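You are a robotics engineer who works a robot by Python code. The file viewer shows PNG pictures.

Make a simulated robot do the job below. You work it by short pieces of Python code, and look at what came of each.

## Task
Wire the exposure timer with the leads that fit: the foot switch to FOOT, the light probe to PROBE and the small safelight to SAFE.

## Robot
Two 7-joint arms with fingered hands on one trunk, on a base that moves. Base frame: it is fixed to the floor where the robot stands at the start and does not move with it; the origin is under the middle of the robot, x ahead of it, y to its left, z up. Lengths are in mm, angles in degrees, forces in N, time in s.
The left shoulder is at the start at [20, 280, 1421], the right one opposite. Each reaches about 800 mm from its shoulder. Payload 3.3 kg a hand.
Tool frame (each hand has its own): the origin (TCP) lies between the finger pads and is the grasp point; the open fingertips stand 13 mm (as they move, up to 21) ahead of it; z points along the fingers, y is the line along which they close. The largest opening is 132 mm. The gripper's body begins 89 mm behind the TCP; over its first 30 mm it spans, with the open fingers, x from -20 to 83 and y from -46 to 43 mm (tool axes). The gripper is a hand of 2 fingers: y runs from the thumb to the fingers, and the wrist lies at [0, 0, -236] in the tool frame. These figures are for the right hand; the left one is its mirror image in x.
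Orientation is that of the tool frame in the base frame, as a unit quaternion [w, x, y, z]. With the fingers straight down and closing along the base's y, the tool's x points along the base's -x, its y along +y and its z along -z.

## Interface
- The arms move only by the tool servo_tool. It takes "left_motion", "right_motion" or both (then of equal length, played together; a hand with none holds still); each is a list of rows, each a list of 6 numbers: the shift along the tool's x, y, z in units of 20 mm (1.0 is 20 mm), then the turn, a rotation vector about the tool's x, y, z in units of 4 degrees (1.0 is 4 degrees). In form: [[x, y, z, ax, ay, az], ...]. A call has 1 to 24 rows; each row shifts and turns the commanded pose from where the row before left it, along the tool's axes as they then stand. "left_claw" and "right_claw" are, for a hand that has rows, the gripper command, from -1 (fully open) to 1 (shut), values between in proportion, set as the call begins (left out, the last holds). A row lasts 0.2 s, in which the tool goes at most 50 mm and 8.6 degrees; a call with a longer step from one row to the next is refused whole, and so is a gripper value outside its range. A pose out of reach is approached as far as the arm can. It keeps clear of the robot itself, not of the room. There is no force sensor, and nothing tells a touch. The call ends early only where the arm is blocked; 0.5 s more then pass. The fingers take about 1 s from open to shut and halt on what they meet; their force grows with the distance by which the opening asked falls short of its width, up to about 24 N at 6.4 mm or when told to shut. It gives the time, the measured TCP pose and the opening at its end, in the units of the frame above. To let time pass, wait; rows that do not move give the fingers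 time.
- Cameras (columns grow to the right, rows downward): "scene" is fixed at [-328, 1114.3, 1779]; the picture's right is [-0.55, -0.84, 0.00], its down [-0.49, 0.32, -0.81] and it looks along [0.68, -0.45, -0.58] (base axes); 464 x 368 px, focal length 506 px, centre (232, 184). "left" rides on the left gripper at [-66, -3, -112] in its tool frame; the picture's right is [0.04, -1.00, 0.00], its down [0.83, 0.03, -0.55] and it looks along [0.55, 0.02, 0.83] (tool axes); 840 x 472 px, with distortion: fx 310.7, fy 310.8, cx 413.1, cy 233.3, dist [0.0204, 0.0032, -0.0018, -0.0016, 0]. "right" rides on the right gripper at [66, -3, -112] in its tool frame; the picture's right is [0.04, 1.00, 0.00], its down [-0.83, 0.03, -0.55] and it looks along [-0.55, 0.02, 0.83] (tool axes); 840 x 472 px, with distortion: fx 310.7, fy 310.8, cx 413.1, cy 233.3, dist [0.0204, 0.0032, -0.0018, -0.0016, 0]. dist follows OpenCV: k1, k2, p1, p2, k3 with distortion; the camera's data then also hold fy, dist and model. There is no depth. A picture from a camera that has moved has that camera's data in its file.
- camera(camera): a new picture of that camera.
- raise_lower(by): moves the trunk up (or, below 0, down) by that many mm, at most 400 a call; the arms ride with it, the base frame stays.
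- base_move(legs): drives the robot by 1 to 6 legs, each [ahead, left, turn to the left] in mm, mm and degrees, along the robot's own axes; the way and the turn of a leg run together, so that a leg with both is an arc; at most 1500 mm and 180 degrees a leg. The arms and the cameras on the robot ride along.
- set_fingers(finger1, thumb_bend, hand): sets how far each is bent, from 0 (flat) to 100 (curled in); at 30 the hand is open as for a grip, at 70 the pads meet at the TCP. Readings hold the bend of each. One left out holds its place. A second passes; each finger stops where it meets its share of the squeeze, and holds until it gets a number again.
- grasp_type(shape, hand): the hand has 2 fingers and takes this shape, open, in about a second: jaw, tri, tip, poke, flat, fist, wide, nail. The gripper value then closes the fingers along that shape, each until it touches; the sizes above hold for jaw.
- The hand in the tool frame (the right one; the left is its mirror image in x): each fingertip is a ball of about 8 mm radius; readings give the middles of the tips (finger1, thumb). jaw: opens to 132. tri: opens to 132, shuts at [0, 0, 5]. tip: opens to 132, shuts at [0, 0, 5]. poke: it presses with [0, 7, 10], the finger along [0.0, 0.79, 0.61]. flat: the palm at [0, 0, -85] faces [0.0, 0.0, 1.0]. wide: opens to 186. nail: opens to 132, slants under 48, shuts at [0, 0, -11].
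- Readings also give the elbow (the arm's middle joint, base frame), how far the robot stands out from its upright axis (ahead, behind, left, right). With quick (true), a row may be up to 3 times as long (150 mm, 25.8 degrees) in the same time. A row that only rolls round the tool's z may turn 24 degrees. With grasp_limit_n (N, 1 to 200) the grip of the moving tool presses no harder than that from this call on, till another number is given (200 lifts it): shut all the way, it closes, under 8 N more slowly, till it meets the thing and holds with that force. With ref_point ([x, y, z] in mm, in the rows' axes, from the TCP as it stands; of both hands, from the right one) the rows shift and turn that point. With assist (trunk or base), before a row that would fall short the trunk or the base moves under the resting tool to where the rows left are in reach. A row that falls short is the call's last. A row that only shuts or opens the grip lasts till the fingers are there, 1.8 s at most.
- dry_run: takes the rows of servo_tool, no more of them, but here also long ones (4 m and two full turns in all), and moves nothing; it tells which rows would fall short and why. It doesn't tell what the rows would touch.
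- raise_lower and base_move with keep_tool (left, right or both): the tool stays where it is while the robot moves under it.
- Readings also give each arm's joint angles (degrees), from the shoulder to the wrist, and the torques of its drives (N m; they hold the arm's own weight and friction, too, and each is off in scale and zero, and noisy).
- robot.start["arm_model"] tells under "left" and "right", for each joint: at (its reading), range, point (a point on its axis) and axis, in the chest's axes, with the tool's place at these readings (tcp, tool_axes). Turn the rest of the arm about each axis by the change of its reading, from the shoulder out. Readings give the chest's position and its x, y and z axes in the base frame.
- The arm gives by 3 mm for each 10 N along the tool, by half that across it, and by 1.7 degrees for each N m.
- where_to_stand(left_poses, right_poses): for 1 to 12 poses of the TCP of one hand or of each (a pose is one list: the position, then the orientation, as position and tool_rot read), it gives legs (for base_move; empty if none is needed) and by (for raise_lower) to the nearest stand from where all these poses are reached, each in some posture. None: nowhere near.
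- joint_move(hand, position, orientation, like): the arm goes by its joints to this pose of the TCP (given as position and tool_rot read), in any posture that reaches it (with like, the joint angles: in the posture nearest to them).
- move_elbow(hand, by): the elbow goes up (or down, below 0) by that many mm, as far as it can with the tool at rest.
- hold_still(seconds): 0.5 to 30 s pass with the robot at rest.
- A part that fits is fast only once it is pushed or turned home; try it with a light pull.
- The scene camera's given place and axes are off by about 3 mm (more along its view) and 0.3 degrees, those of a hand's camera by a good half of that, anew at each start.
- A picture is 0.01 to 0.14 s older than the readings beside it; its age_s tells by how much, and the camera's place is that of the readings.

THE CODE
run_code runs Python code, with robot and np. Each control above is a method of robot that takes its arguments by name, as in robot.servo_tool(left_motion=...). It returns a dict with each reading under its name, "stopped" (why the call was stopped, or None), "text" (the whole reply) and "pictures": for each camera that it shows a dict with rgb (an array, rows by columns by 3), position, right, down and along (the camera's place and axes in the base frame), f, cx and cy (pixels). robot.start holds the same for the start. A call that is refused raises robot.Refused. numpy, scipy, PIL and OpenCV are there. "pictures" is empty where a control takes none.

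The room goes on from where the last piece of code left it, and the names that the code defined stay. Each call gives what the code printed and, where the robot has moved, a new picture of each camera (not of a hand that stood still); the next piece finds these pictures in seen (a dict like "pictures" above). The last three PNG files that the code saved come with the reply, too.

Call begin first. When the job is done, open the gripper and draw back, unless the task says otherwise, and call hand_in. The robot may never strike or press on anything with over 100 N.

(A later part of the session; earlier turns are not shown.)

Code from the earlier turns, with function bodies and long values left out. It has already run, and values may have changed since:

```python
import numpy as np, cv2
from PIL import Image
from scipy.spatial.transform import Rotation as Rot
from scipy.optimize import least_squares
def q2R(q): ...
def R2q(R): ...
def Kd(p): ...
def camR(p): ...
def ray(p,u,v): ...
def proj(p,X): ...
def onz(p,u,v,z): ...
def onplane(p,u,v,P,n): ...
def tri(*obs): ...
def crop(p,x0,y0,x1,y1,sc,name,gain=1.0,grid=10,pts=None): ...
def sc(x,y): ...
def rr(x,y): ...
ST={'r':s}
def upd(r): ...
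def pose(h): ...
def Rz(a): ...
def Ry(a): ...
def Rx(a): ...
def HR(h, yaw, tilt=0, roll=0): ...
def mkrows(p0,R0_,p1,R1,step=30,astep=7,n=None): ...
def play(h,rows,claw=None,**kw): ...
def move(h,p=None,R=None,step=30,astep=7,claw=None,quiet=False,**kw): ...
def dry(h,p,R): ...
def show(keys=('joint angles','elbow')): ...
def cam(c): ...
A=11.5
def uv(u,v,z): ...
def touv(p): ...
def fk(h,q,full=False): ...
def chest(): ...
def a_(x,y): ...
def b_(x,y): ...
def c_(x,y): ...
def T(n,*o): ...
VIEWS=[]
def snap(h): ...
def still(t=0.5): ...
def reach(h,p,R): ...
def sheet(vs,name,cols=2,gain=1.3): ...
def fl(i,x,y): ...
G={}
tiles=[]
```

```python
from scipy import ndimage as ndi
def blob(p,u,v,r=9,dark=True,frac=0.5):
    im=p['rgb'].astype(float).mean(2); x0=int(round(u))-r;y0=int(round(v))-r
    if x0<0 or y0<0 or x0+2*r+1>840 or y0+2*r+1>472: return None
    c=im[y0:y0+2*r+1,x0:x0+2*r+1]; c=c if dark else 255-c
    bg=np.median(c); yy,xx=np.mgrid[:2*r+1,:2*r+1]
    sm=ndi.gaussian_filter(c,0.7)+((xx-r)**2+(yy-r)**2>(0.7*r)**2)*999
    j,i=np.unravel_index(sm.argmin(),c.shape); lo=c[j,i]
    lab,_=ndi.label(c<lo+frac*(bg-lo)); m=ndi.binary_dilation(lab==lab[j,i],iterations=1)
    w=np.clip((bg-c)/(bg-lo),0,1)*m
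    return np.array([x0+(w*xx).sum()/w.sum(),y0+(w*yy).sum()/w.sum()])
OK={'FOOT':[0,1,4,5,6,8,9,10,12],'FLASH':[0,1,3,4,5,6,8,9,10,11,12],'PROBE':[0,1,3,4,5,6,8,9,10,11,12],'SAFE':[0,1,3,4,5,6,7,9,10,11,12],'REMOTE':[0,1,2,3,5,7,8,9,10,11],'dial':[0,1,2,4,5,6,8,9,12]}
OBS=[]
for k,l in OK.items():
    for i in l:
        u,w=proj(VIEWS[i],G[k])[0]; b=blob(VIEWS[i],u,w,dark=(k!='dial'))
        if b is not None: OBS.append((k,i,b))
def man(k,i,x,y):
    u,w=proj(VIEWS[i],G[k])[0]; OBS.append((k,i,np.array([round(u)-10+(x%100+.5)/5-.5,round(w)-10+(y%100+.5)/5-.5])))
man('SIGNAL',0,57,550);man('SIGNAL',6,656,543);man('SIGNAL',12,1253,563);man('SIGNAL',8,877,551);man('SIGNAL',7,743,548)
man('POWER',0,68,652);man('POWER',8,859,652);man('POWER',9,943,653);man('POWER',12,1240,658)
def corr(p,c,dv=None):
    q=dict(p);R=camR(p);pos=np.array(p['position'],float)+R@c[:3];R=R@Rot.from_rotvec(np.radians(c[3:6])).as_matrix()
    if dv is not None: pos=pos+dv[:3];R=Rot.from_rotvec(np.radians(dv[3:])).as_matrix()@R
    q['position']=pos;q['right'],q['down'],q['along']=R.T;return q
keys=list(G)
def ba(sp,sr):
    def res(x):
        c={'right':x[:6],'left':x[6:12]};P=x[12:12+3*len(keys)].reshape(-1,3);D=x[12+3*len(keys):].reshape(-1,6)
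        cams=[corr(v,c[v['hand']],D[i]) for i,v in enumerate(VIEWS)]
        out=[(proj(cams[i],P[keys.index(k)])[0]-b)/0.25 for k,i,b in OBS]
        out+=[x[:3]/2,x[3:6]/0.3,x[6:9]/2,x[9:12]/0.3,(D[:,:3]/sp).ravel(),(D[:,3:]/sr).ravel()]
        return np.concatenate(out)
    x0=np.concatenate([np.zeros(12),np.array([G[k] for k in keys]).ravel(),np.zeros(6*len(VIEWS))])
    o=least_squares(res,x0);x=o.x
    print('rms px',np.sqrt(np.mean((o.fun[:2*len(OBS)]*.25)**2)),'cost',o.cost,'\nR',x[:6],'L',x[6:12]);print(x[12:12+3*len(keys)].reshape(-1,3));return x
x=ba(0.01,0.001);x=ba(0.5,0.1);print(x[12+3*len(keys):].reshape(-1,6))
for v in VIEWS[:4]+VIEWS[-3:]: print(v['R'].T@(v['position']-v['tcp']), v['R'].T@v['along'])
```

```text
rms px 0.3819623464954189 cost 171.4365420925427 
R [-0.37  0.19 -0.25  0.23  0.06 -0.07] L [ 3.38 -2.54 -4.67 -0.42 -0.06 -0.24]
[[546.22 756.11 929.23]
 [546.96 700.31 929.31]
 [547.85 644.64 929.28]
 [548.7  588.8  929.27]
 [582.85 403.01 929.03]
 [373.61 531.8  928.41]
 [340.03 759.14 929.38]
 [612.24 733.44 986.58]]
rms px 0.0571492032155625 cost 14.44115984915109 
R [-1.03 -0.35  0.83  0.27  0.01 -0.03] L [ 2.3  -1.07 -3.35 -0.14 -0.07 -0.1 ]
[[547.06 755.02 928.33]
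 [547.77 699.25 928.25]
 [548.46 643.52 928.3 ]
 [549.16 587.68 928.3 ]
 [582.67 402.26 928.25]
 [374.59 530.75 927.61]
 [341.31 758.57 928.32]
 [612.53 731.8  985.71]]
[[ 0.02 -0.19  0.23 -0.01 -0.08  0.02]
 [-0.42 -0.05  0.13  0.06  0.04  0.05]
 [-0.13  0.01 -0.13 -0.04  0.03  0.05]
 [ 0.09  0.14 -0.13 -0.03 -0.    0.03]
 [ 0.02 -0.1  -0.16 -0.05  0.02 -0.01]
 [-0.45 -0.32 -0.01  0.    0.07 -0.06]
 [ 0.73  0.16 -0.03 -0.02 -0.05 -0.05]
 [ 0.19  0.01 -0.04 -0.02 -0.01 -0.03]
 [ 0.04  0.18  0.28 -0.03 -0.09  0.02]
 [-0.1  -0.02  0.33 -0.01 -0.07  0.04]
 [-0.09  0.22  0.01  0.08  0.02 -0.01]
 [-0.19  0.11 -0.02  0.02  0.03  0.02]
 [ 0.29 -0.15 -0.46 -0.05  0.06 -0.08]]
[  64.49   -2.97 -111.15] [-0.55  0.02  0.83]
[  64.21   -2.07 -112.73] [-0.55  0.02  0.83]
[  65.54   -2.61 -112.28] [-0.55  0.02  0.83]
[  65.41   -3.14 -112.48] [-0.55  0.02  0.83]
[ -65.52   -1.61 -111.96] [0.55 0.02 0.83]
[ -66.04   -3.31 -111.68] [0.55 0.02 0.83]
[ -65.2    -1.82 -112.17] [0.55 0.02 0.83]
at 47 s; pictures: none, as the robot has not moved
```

```python
CAL={'right':x[:6].copy(),'left':x[6:12].copy()}
P_=x[12:12+3*len(keys)].reshape(-1,3);D_=x[12+3*len(keys):].reshape(-1,6)
G={k:P_[i].copy() for i,k in enumerate(keys)}
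CV=[corr(v,CAL[v['hand']],D_[i]) for i,v in enumerate(VIEWS)]
def fc(i,x,y): return (CV[i],839-x%840,471-y%472)
def boxpts(front,yaw,w,d,h,z0=900):
    R=Rz(yaw);return np.array([np.array([front[0],front[1],z0])+R@np.array([a,b,c]) for a in(0,d) for b in(-w/2,w/2) for c in(0,h)])
def drawbox(img,p,B,col=(255,255,0),sc=2):
    for i in range(8):
        for j in range(i):
            if bin(i^j).count('1')==1:
                L=proj(p,np.linspace(B[i],B[j],12)); cv2.polylines(img,[np.int32(((L+.5)*sc-.5)*16)],False,col,1,cv2.LINE_AA,4)
T('probe top BL',fc(5,400,320),fc(10,1258,309),fc(0,381,255),fc(11,352,722))
T('probe top BR',fc(5,498,357),fc(10,1339,277),fc(0,465,256),fc(11,428,688))
T('probe top FL',fc(0,353,390),fc(11,445,855),fc(6,1134,302),fc(12,1289,890))
T('probe top FR',fc(0,472,393),fc(11,539,788),fc(6,1258,336),fc(12,1406,887))
T('safe top BR',fc(5,270,258),fc(10,1066,350),fc(11,129,821),fc(4,248,1285))
T('safe top FR',fc(0,143,361),fc(12,1114,880),fc(8,1335,843),fc(5,110,391))
T('safe top FL',fc(0,1,357),fc(12,938,887),fc(8,1217,849),fc(5,11,336))
T('foot top FL',fc(3,1185,728),fc(2,516,788),fc(7,391,650))
T('foot top FR',fc(3,1301,731),fc(2,552,852),fc(7,478,658),fc(5,789,393))
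T('timer top FR',fc(5,487,281),fc(4,483,1304),fc(10,1291,229))
T('timer top FL',fc(5,283,178),fc(4,283,1217),fc(10,1014,268))
T('timer top BR',fc(5,539,190),fc(4,530,1231),fc(10,1263,167))
T('dome top',fc(8,1272,738),fc(9,225,320))
crop(CV[5],250,60,600,260,4,'a.png',1.5,10)
crop(CV[2],0,80,260,330,5,'b.png',1.5,10)
```

```text
probe top BL xyz [491.99 593.37 959.08] uv [600.41 483.38 959.08] [1.68 4.69 1.32 4.57]
probe top BR xyz [508.77 517.15 958.31] uv [601.66 405.33 958.31] [1.66 0.81 1.81 0.55]
probe top FL xyz [371.97 572.02 951.73] uv [478.55 486.38 951.73] [1.55 3.17 1.01 2.02]
probe top FR xyz [387.15 491.45 952.48] uv [477.35 404.4  952.48] [1.42 1.8  2.34 2.21]
safe top BR xyz [481.25 740.84 955.69] uv [619.29 630.02 955.69] [6.75 0.9  1.97 4.44]
safe top FR xyz [353.69 706.37 962.23] uv [487.42 621.68 962.23] [ 6.08 12.64  4.83  3.33]
safe top FL xyz [333.8  806.43 962.94] uv [487.87 723.7  962.94] [0.52 0.6  0.51 0.83]
foot top FL xyz [552.63 426.25 979.67] uv [626.52 307.52 979.67] [3.66 8.07 4.64]
foot top FR xyz [573.57 365.46 975.97] uv [634.92 243.77 975.97] [ 7.7  12.96  9.85  6.91]
timer top FR xyz [548.72 551.13 985.55] uv [647.58 430.67 985.55] [4.64 2.88 2.11]
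timer top FL xyz [548.74 788.87 982.82] uv [695.   663.63 982.82] [0.61 0.38 0.26]
timer top BR xyz [681.77 556.1  981.75] uv [778.95 409.02 981.75] [0.5  0.79 1.18]
dome top xyz [ 393.58  769.97 1032.9 ] uv [ 539.19  676.05 1032.9 ] [5.31 5.31]
at 47 s; pictures: a.png, b.png
```

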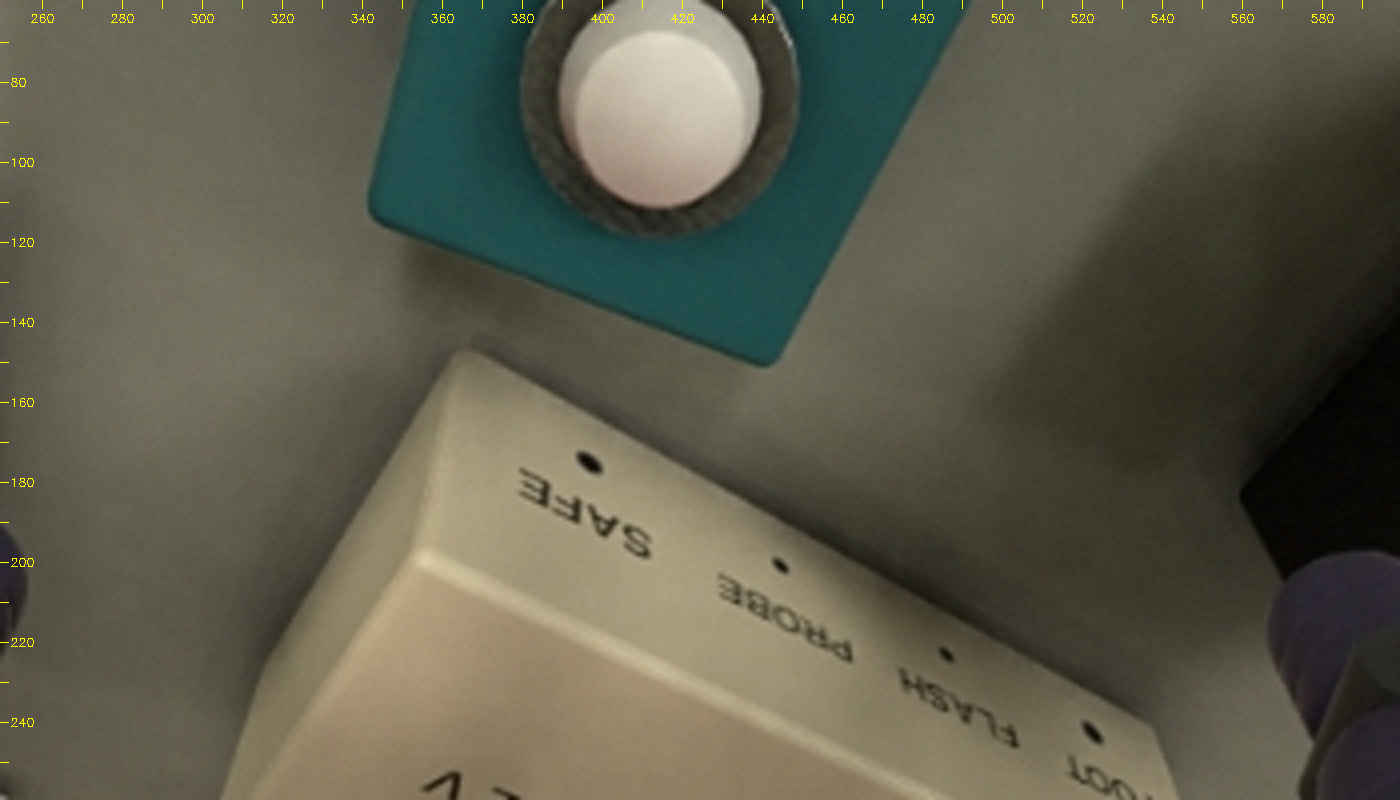

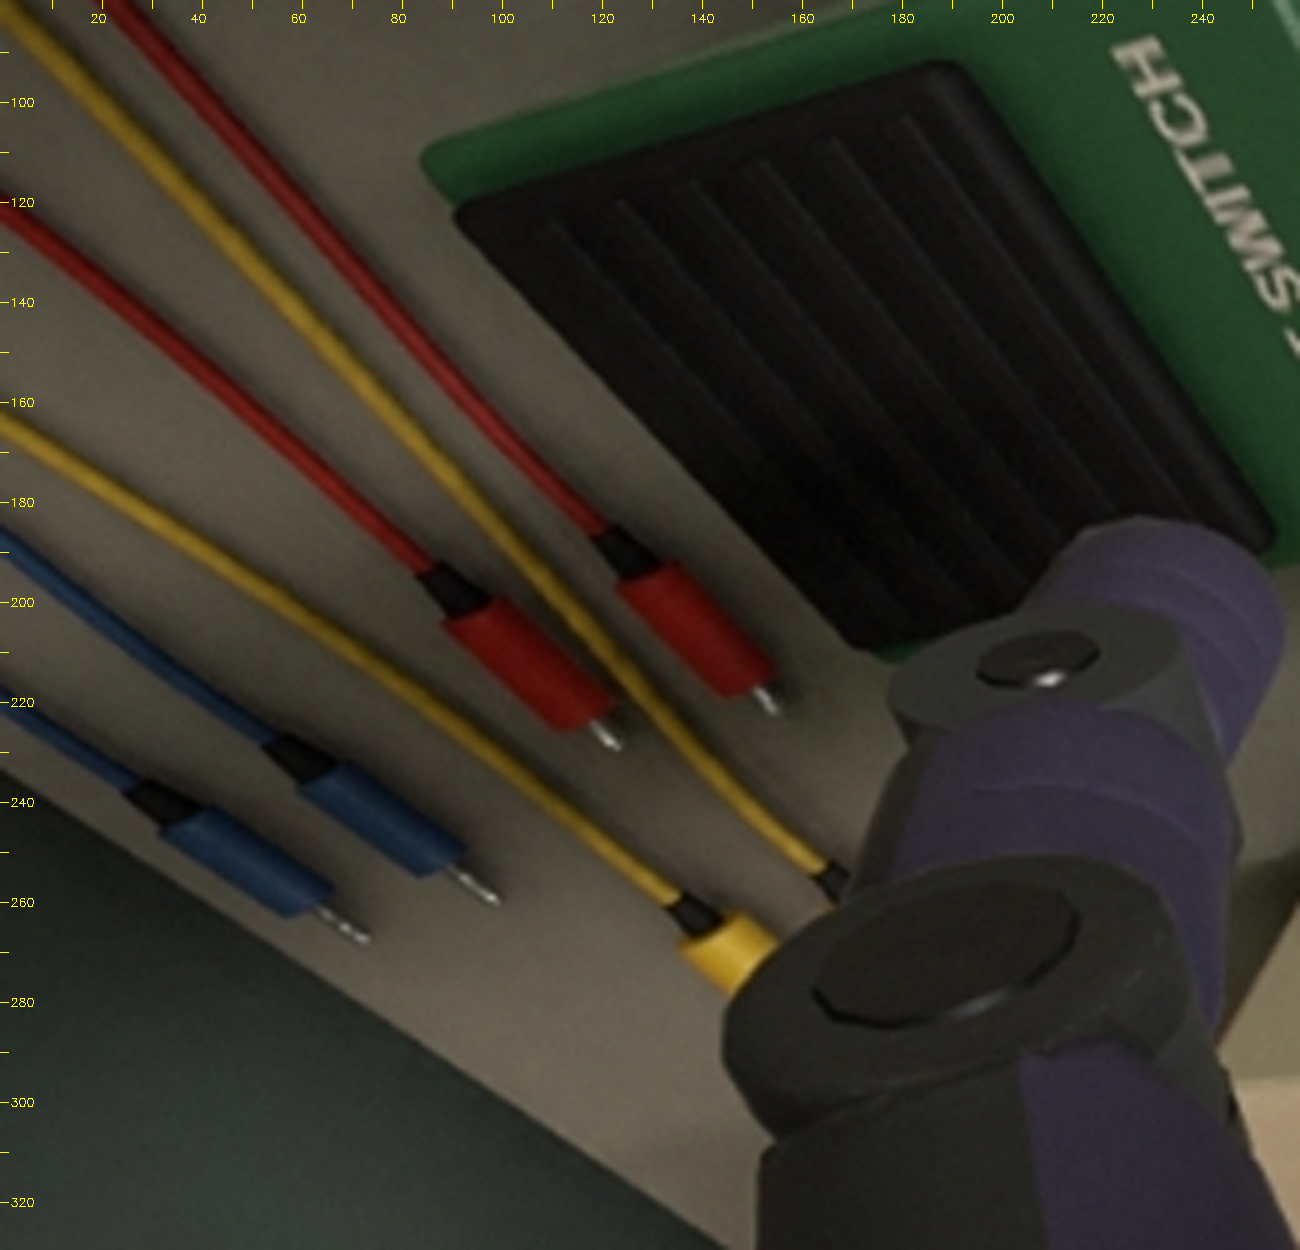

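```python
BX={'probe':[G['SIGNAL'],11.5,78,130,55],'safe':[G['POWER'],11.5,98,135,62],'foot':[G['REMOTE'],11.5,90,130,55],'timer':[(G['FLASH']+G['PROBE'])/2,0.72,238,132,84]}
def overlay(p,name=None,sc=2,gain=1.4):
    img=crop(p,0,0,840,472,sc,None,gain,0).copy()
    for k,b in BX.items(): drawbox(img,p,boxpts(*b),sc=sc)
    img=np.ascontiguousarray(img[::-1,::-1])
    if name: Image.fromarray(img).save(name)
    return img
overlay(CV[2],'a.png');overlay(CV[9],'b.png');overlay(CV[5],'c.png');
```

```text
at 47 s; pictures: a.png, b.png, c.png
```

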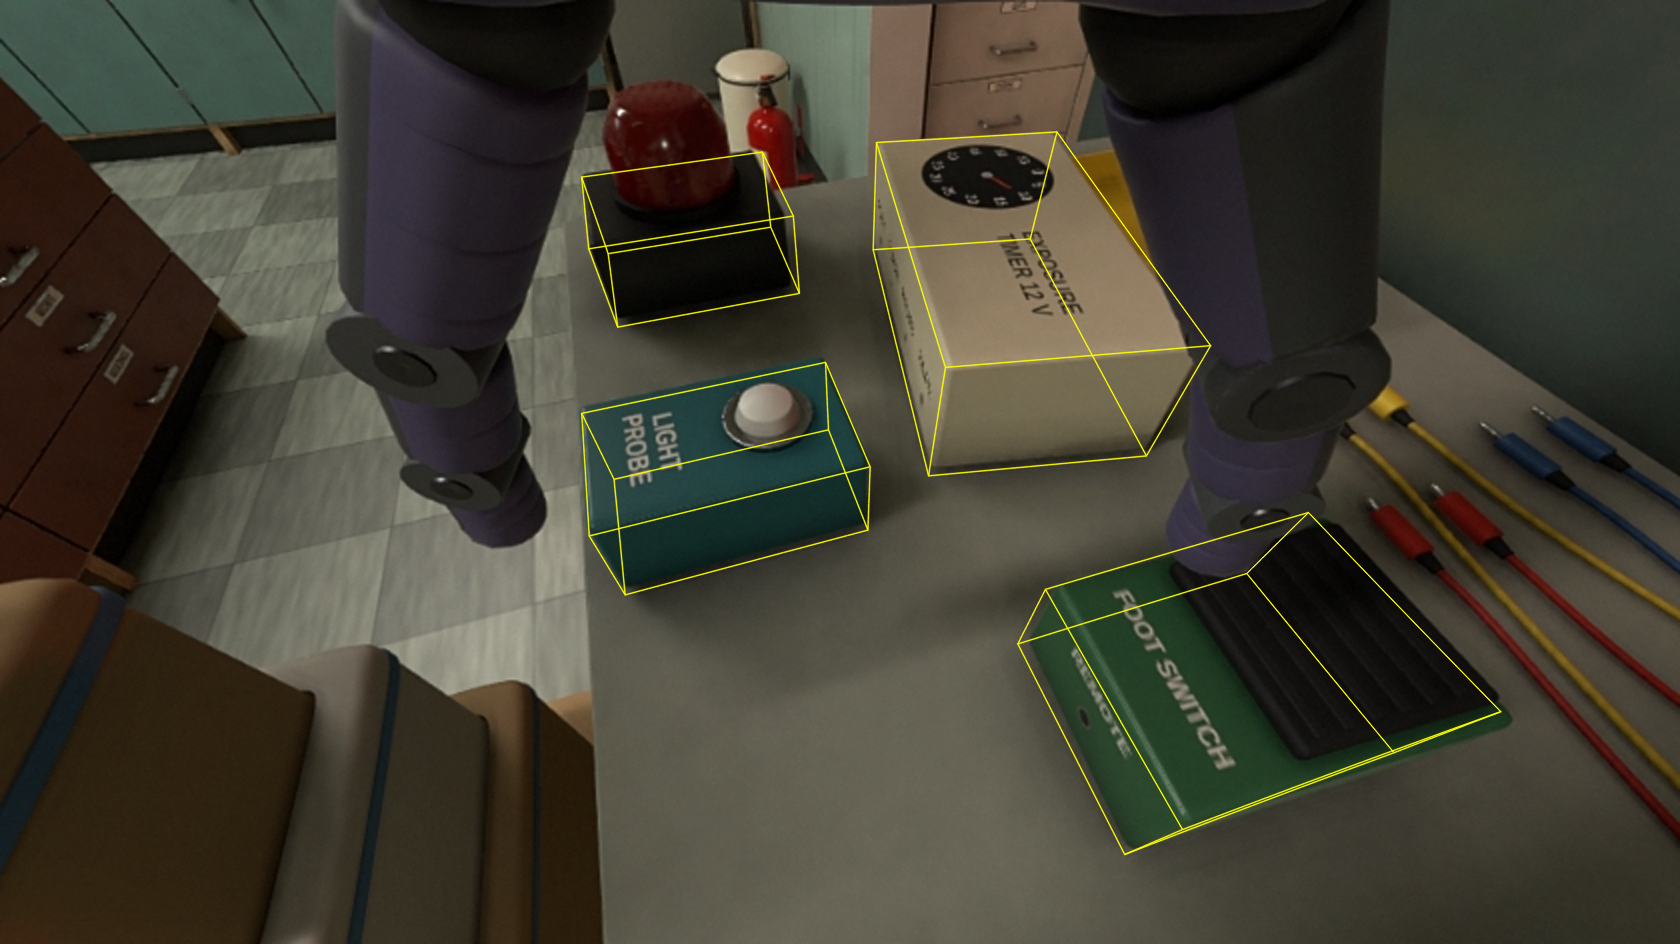

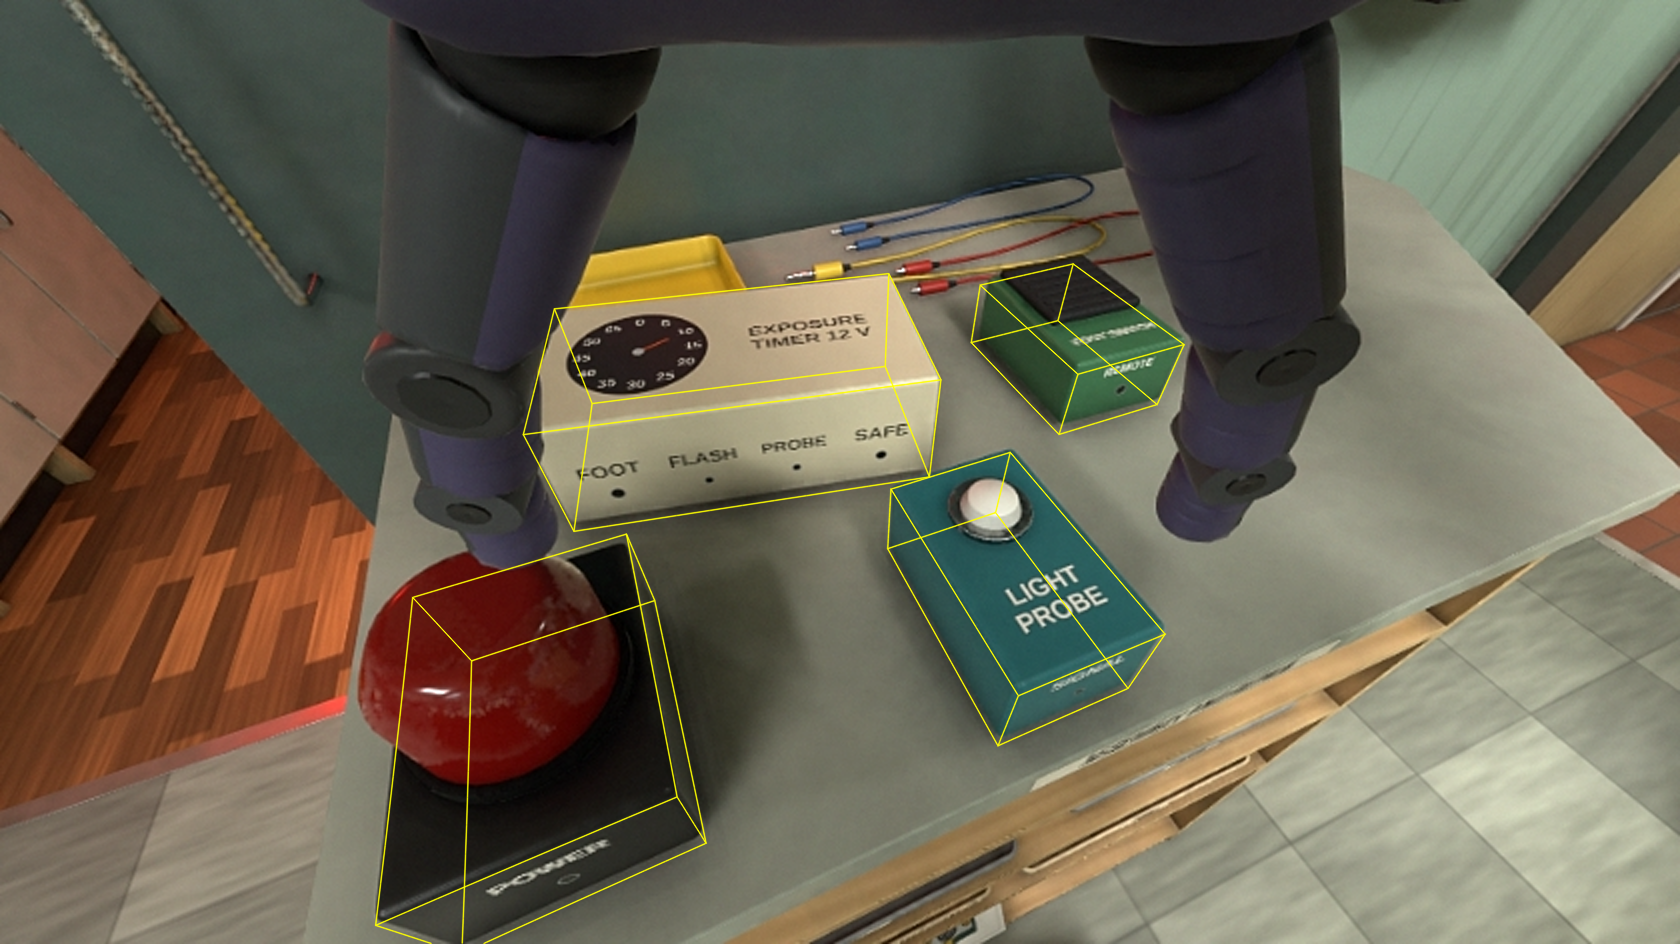

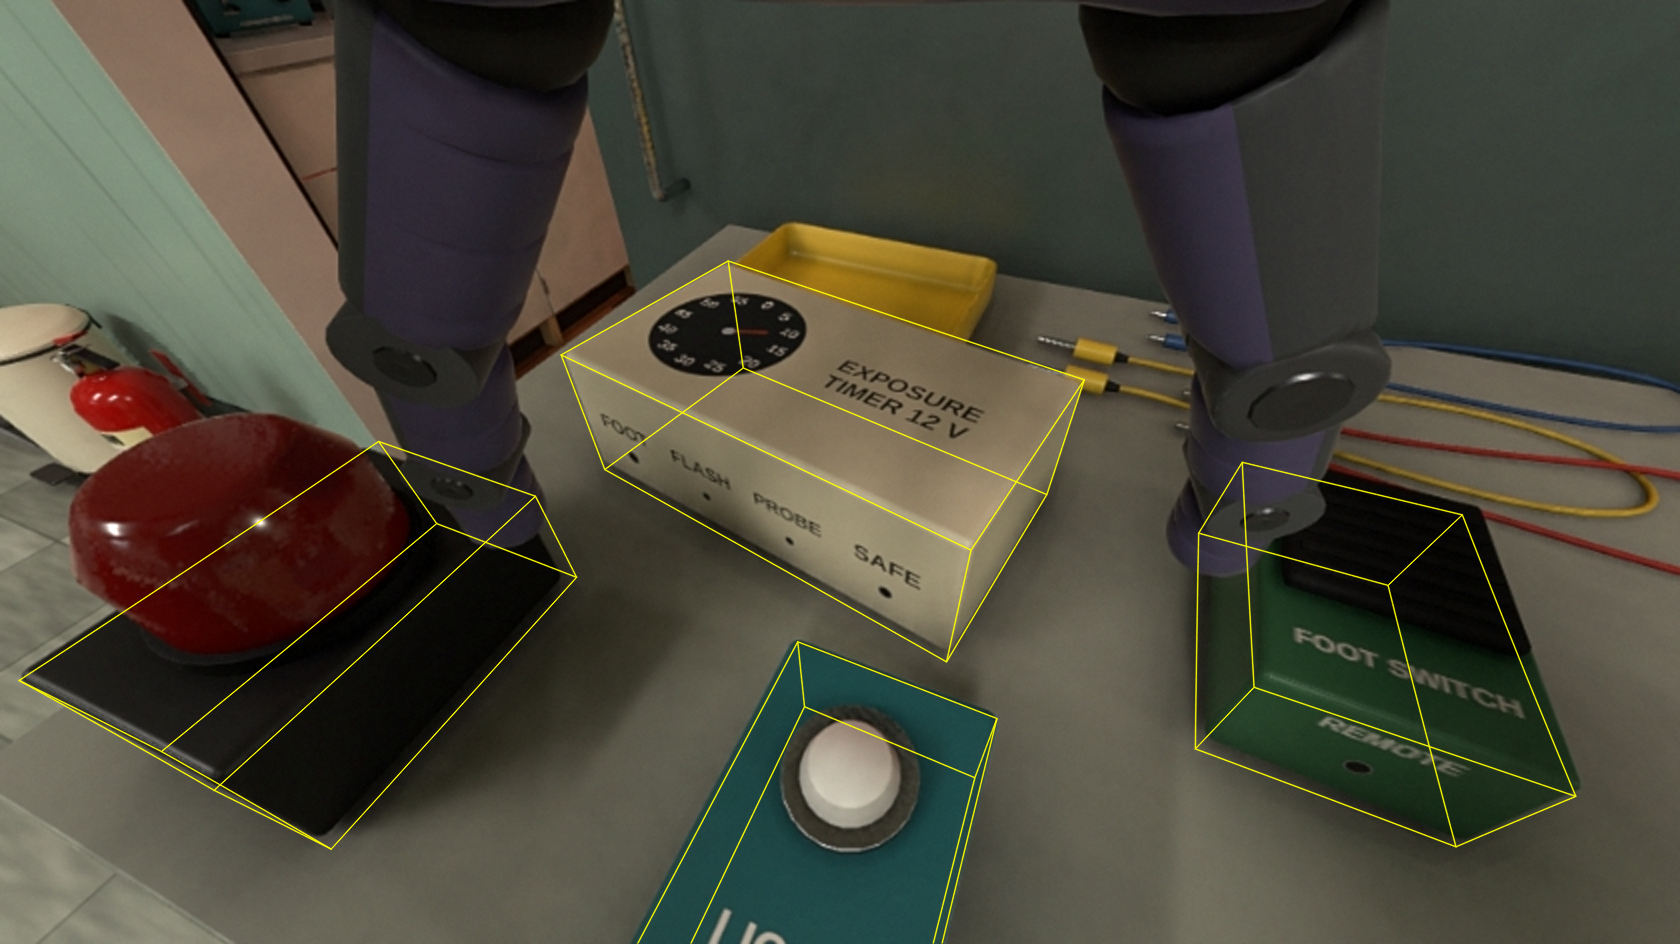

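```python
import copy
G0=copy.deepcopy(G);BX0=copy.deepcopy(BX)
def base_uv():
    b=ST['r']['robot x, y, heading']; p=touv([b[0],b[1],0]); return np.array([p[0],p[1],b[2]-A])
def leg_to(u,v):
    b=ST['r']['robot x, y, heading']; d=Rz(-b[2])@(uv(u,v,0)-np.array([b[0],b[1],0])); return [float(d[0]),float(d[1]),0.]
move('left',uv(470,700,1170),HR('left',A,10))
r=upd(robot.base_move(legs=[leg_to(150,640)])); print(base_uv())
p=uv(538,445,1040);R=HR('right',A,0)
if reach('right',p,R): move('right',p,R)
print(reach('right',uv(538,445,940),R))
still();v=snap('right');overlay(corr(v,CAL['right']),'a.png');show()
```

```text
left at [ 320.1  780.  1172.3] err [-0.91  0.35  2.3 ] rot err [0.11 0.21 0.15] w 132.1
[146.95 638.52   0.1 ]
right at [ 439.7  547.7 1039.5] err [ 1.22  4.37 -0.5 ] rot err [-0.24  0.09 -0.02] w 131.8
True
left [328.4, 990.1, 1172.6] 132.1 [[139.1, 35.8, -119.1, 119.9, -70.7, 24.2, 80.1], [122.1, 1118.0, 1499.2]]
right [439.5, 547.9, 1039.4] 131.8 [[112.8, 20.4, -118.4, 101.8, -66.3, 16.4, 79.8], [370.0, 368.7, 1415.3]]
[16.7, 654.5, 11.6] [21.4, 658.7, 1318.6] [0.0083, 0.0022, 1.0] [-600.0, 161.0] [433.0, 291.0, 502.0, 424.0] 53.4
at 53 s; pictures: scene, right, left, a.png
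```

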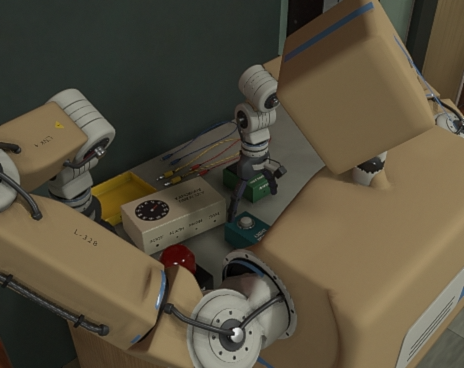

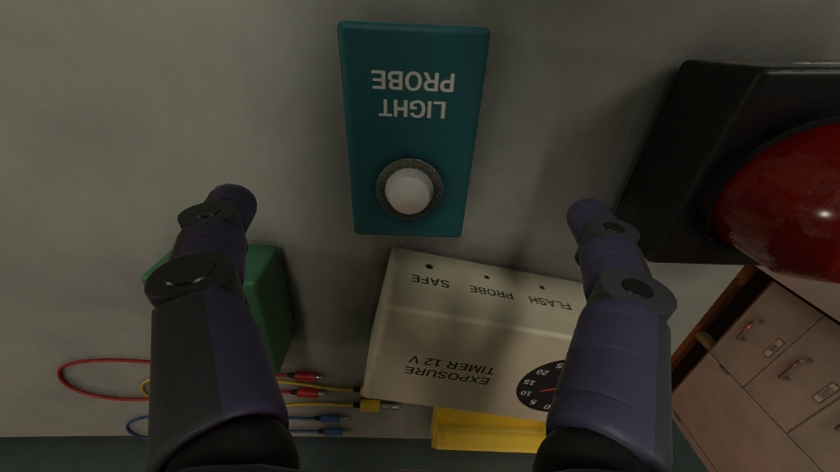

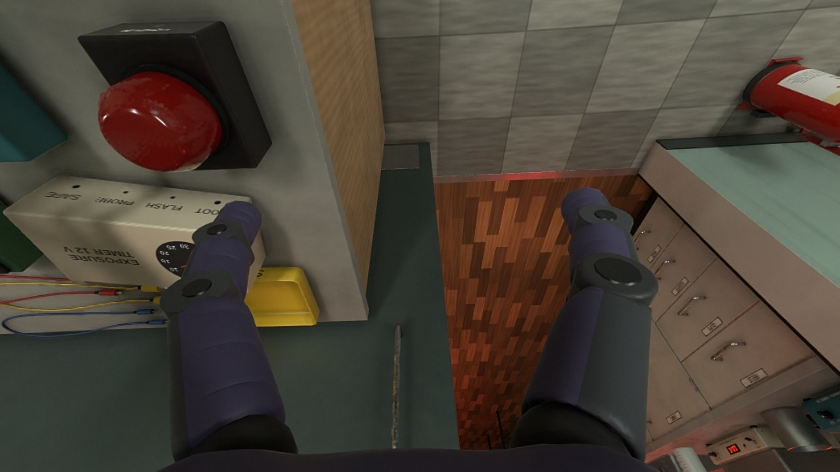

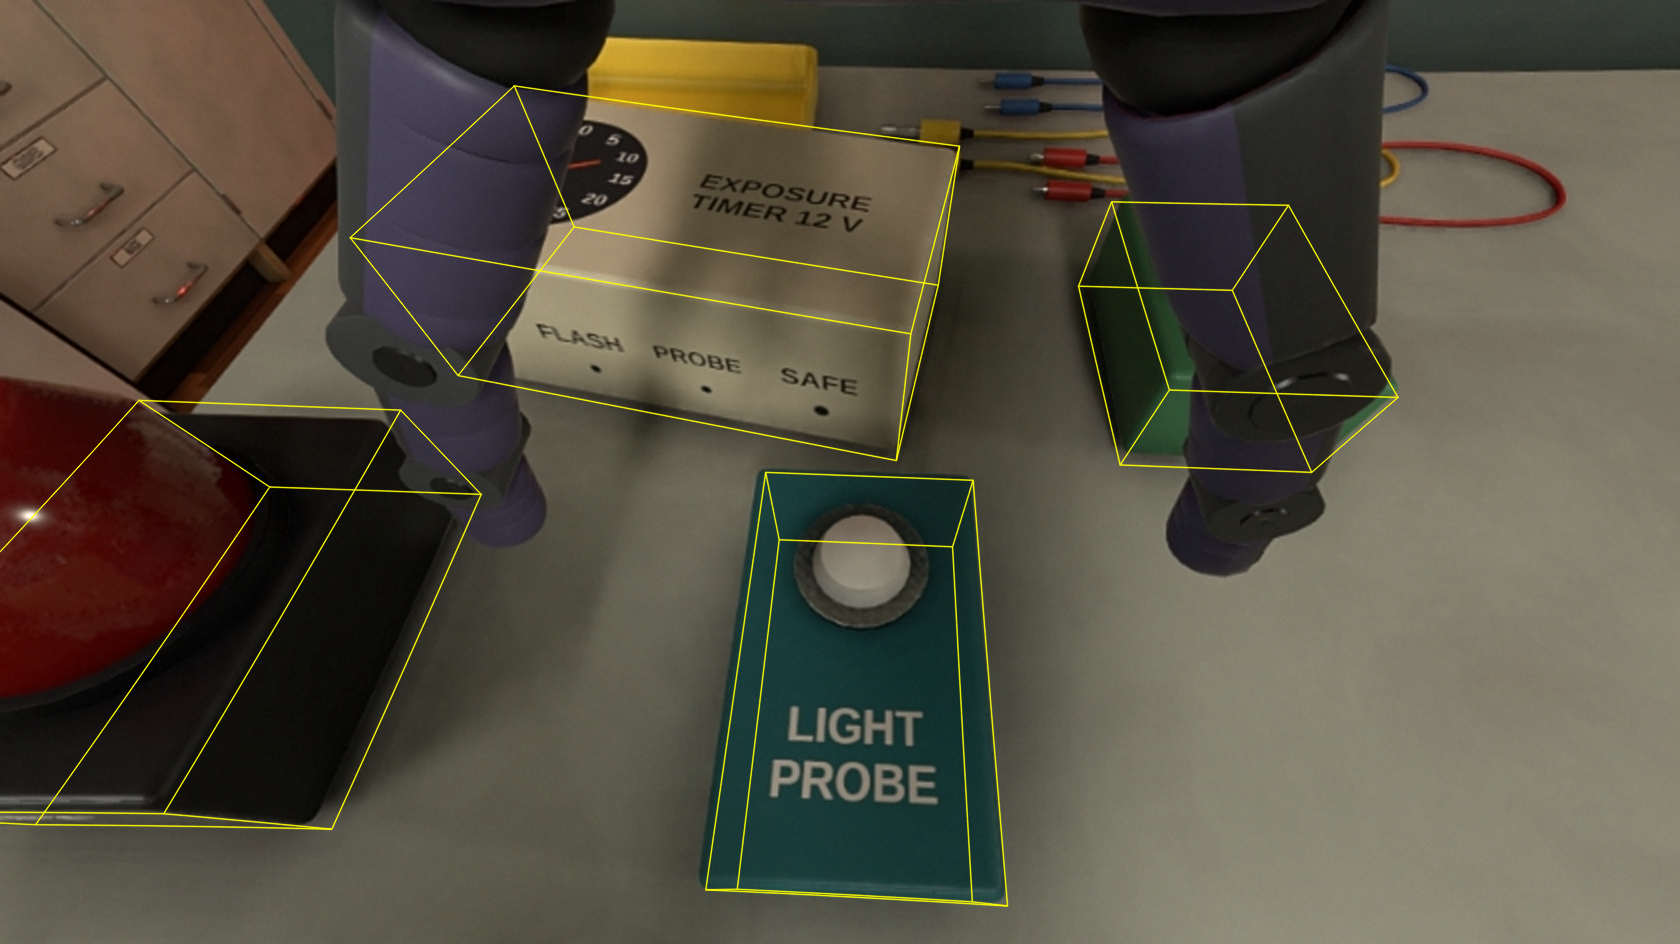

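```python
def goto(h,p,R=None,tol=1.2,n=3,**kw):
    R=pose(h)[1] if R is None else R
    r=move(h,p,R,quiet=True,**kw)
    for i in range(n):
        if r.get('stopped'): break
        p1,R1_=pose(h); e=np.degrees(Rot.from_matrix(R1_@R.T).as_rotvec())
        if np.linalg.norm(p1-p)<tol and np.linalg.norm(e)<0.6: break
        if np.linalg.norm(p1-p)>12: print('far off'); break
        r=move(h,p,R,quiet=True)
    p1,R1_=pose(h); print(h,'at',p1,'uv',touv(p1),'err',p1-p,'rot',np.degrees(Rot.from_matrix(R1_@R.T).as_rotvec()),'w',r[h+'_width'])
    return r
def shift(h,d,step=10,claw=None,**kw):
    p,R=pose(h); r=play(h,mkrows(p,R,p+np.array(d,float),R,step),claw,**kw); p1=pose(h)[0]
    print(h,'shift asked',np.array(d,float),'got',p1-p,'at',p1,'w',r[h+'_width']); return r
def grip(h,c,**kw):
    r=upd(robot.servo_tool(**{h+'_motion':[[0,0,0,0,0,0]],h+'_claw':float(c)},**kw)); print('width',r[h+'_width'],r[h+'_fingertips'],r[h+'_bend']); return r
def cs(h): return corr(snap(h),CAL[h])
R=HR('right',A,0)
goto('right',uv(538,445,990),R)
goto('right',uv(538,445,938),R,step=15)
grip('right',1)
va=cs('right');print(ST['r']['right_joint torques'])
shift('right',uv(0,-5,0),step=2.5)
vb=cs('right');print(ST['r']['right_joint torques'])
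Image.fromarray(np.vstack([overlay(va,sc=1),overlay(vb,sc=1)])).save('a.png')
```

```text
right at [438.5 542.6 990.9] uv [537.87 444.28 990.9 ] err [ 0.02 -0.73  0.9 ] rot [-0.01  0.11 -0.14] w 131.8
right at [437.8 543.4 935.3] uv [537.35 445.21 935.3 ] err [-0.68  0.07 -2.7 ] rot [ 0.09  0.24 -0.36] w 131.8
width 73.6 [[0.4, 43.3, 5.2], [0.7, -46.6, 5.7]] [49.0, 48.0]
[13.9, 2.29, 2.39, -1.67, -1.52, -0.34, -0.17]
right shift asked [ 1.  -4.9  0. ] got [ 0.4 -4.6 -0.7] at [437.6 541.7 936.5] w 73.9
[14.67, 1.76, 1.07, -2.01, -2.34, -0.46, -0.12]
at 62 s; pictures: scene, right, a.png
```

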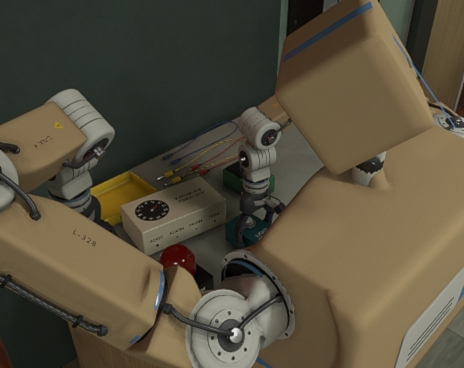

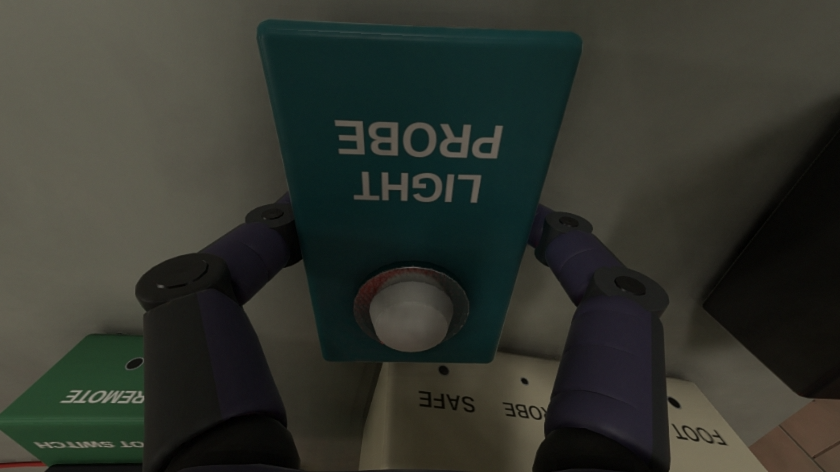

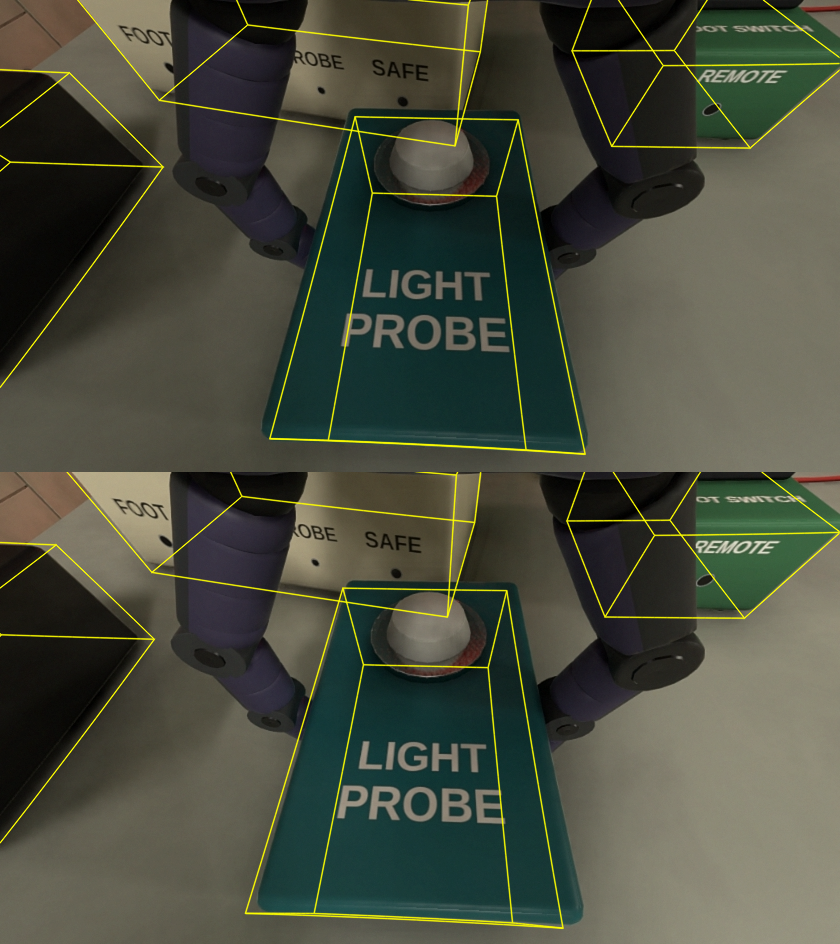

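```python
shift('right',uv(-6,-31,0),step=4)
print(ST['r']['right_joint torques'])
grip('right',-0.8)
shift('right',[0,0,110],step=20)
BX['probe'][0]=G0['SIGNAL']+uv(-6,-35,0)
v=cs('right');overlay(v,'a.png');
```

```text
right shift asked [  0.3  -31.57   0.  ] got [  0.8 -31.    0. ] at [438.4 510.7 936.5] w 73.5
[13.45, 1.9, 0.69, -1.97, -2.44, -0.3, -0.11]
width 117.8 [[-0.8, 67.6, 4.6], [-0.5, -68.3, 4.0]] [34.0, 34.0]
right shift asked [  0.   0. 110.] got [  0.   -0.7 109.3] at [ 439.5  507.3 1045.8] w 117.9
at 67 s; pictures: scene, right, a.png
```

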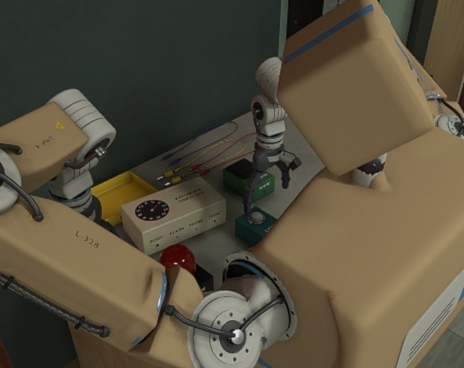

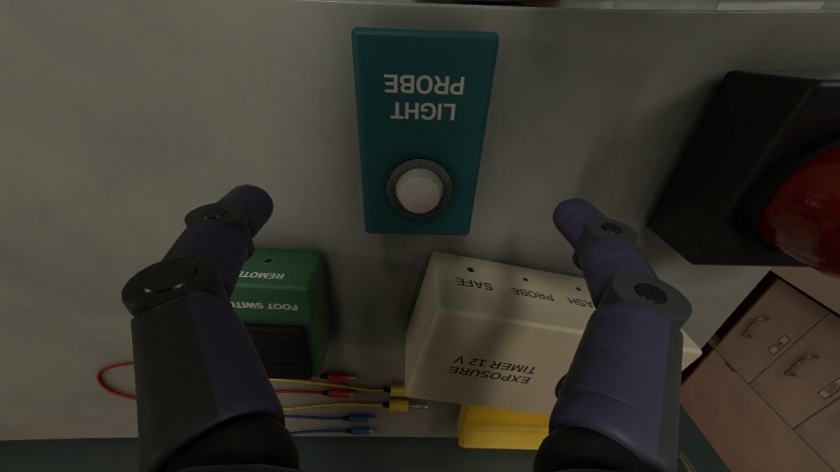

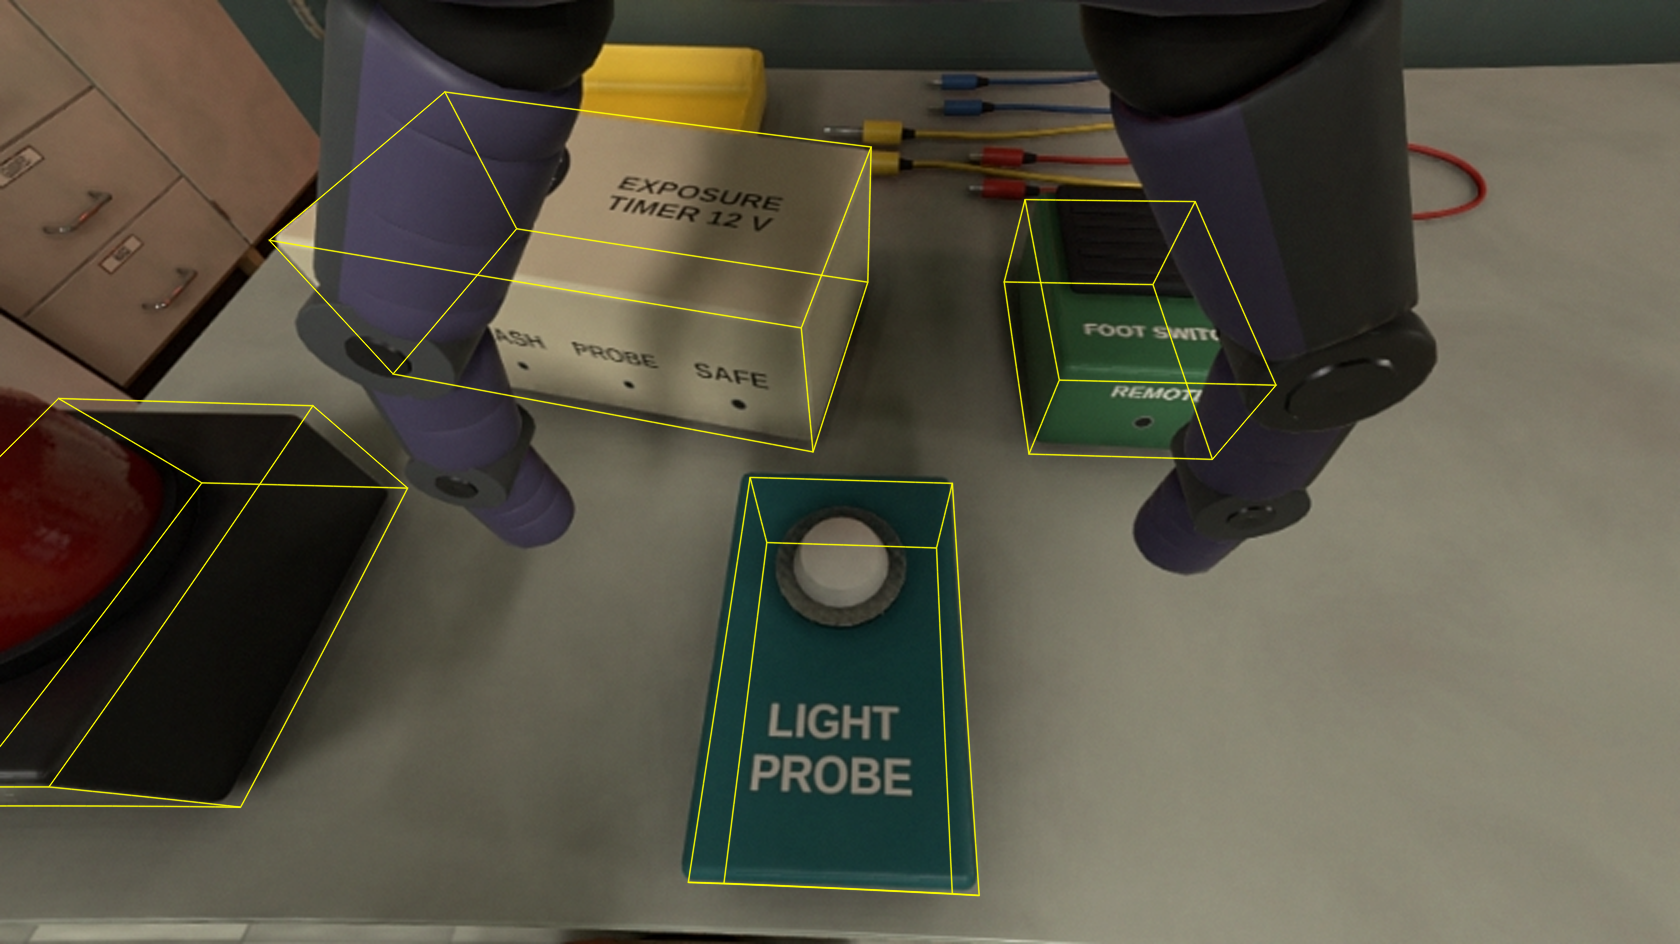

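```python
R=HR('right',A+90,20)
ok=reach('right',uv(551,560,1050),R); print(ok)
if ok:
    goto('right',uv(551,560,1050),R,claw=0.0)
    print(reach('right',uv(551,595,935),R),reach('right',uv(551,655,935),R))
    v=cs('right');overlay(v,'a.png');show()
```

```text
True
right at [ 427.8  659.3 1049.9] uv [ 550.66  560.77 1049.9 ] err [-0.49  0.69 -0.1 ] rot [-0.37  0.03  0.29] w 65.5
True True
code15:13: RuntimeWarning: invalid value encountered in cast
  L=proj(p,np.linspace(B[i],B[j],12)); cv2.polylines(img,[np.int32(((L+.5)*sc-.5)*16)],False,col,1,cv2.LINE_AA,4)
left [328.4, 990.4, 1172.5] 132.1 [[139.4, 35.8, -119.0, 119.7, -70.9, 24.5, 80.0], [123.8, 1119.9, 1496.4]]
right [427.8, 659.3, 1049.9] 65.5 [[112.7, 18.1, -120.5, 98.8, -43.3, 20.3, -4.4], [368.9, 374.9, 1410.7]]
[16.7, 654.5, 11.6] [20.7, 660.0, 1316.8] [0.0086, 0.0025, 1.0] [-600.0, 161.0] [476.0, 291.0, 502.0, 414.0] 69.9
at 70 s; pictures: scene, right, a.png
```

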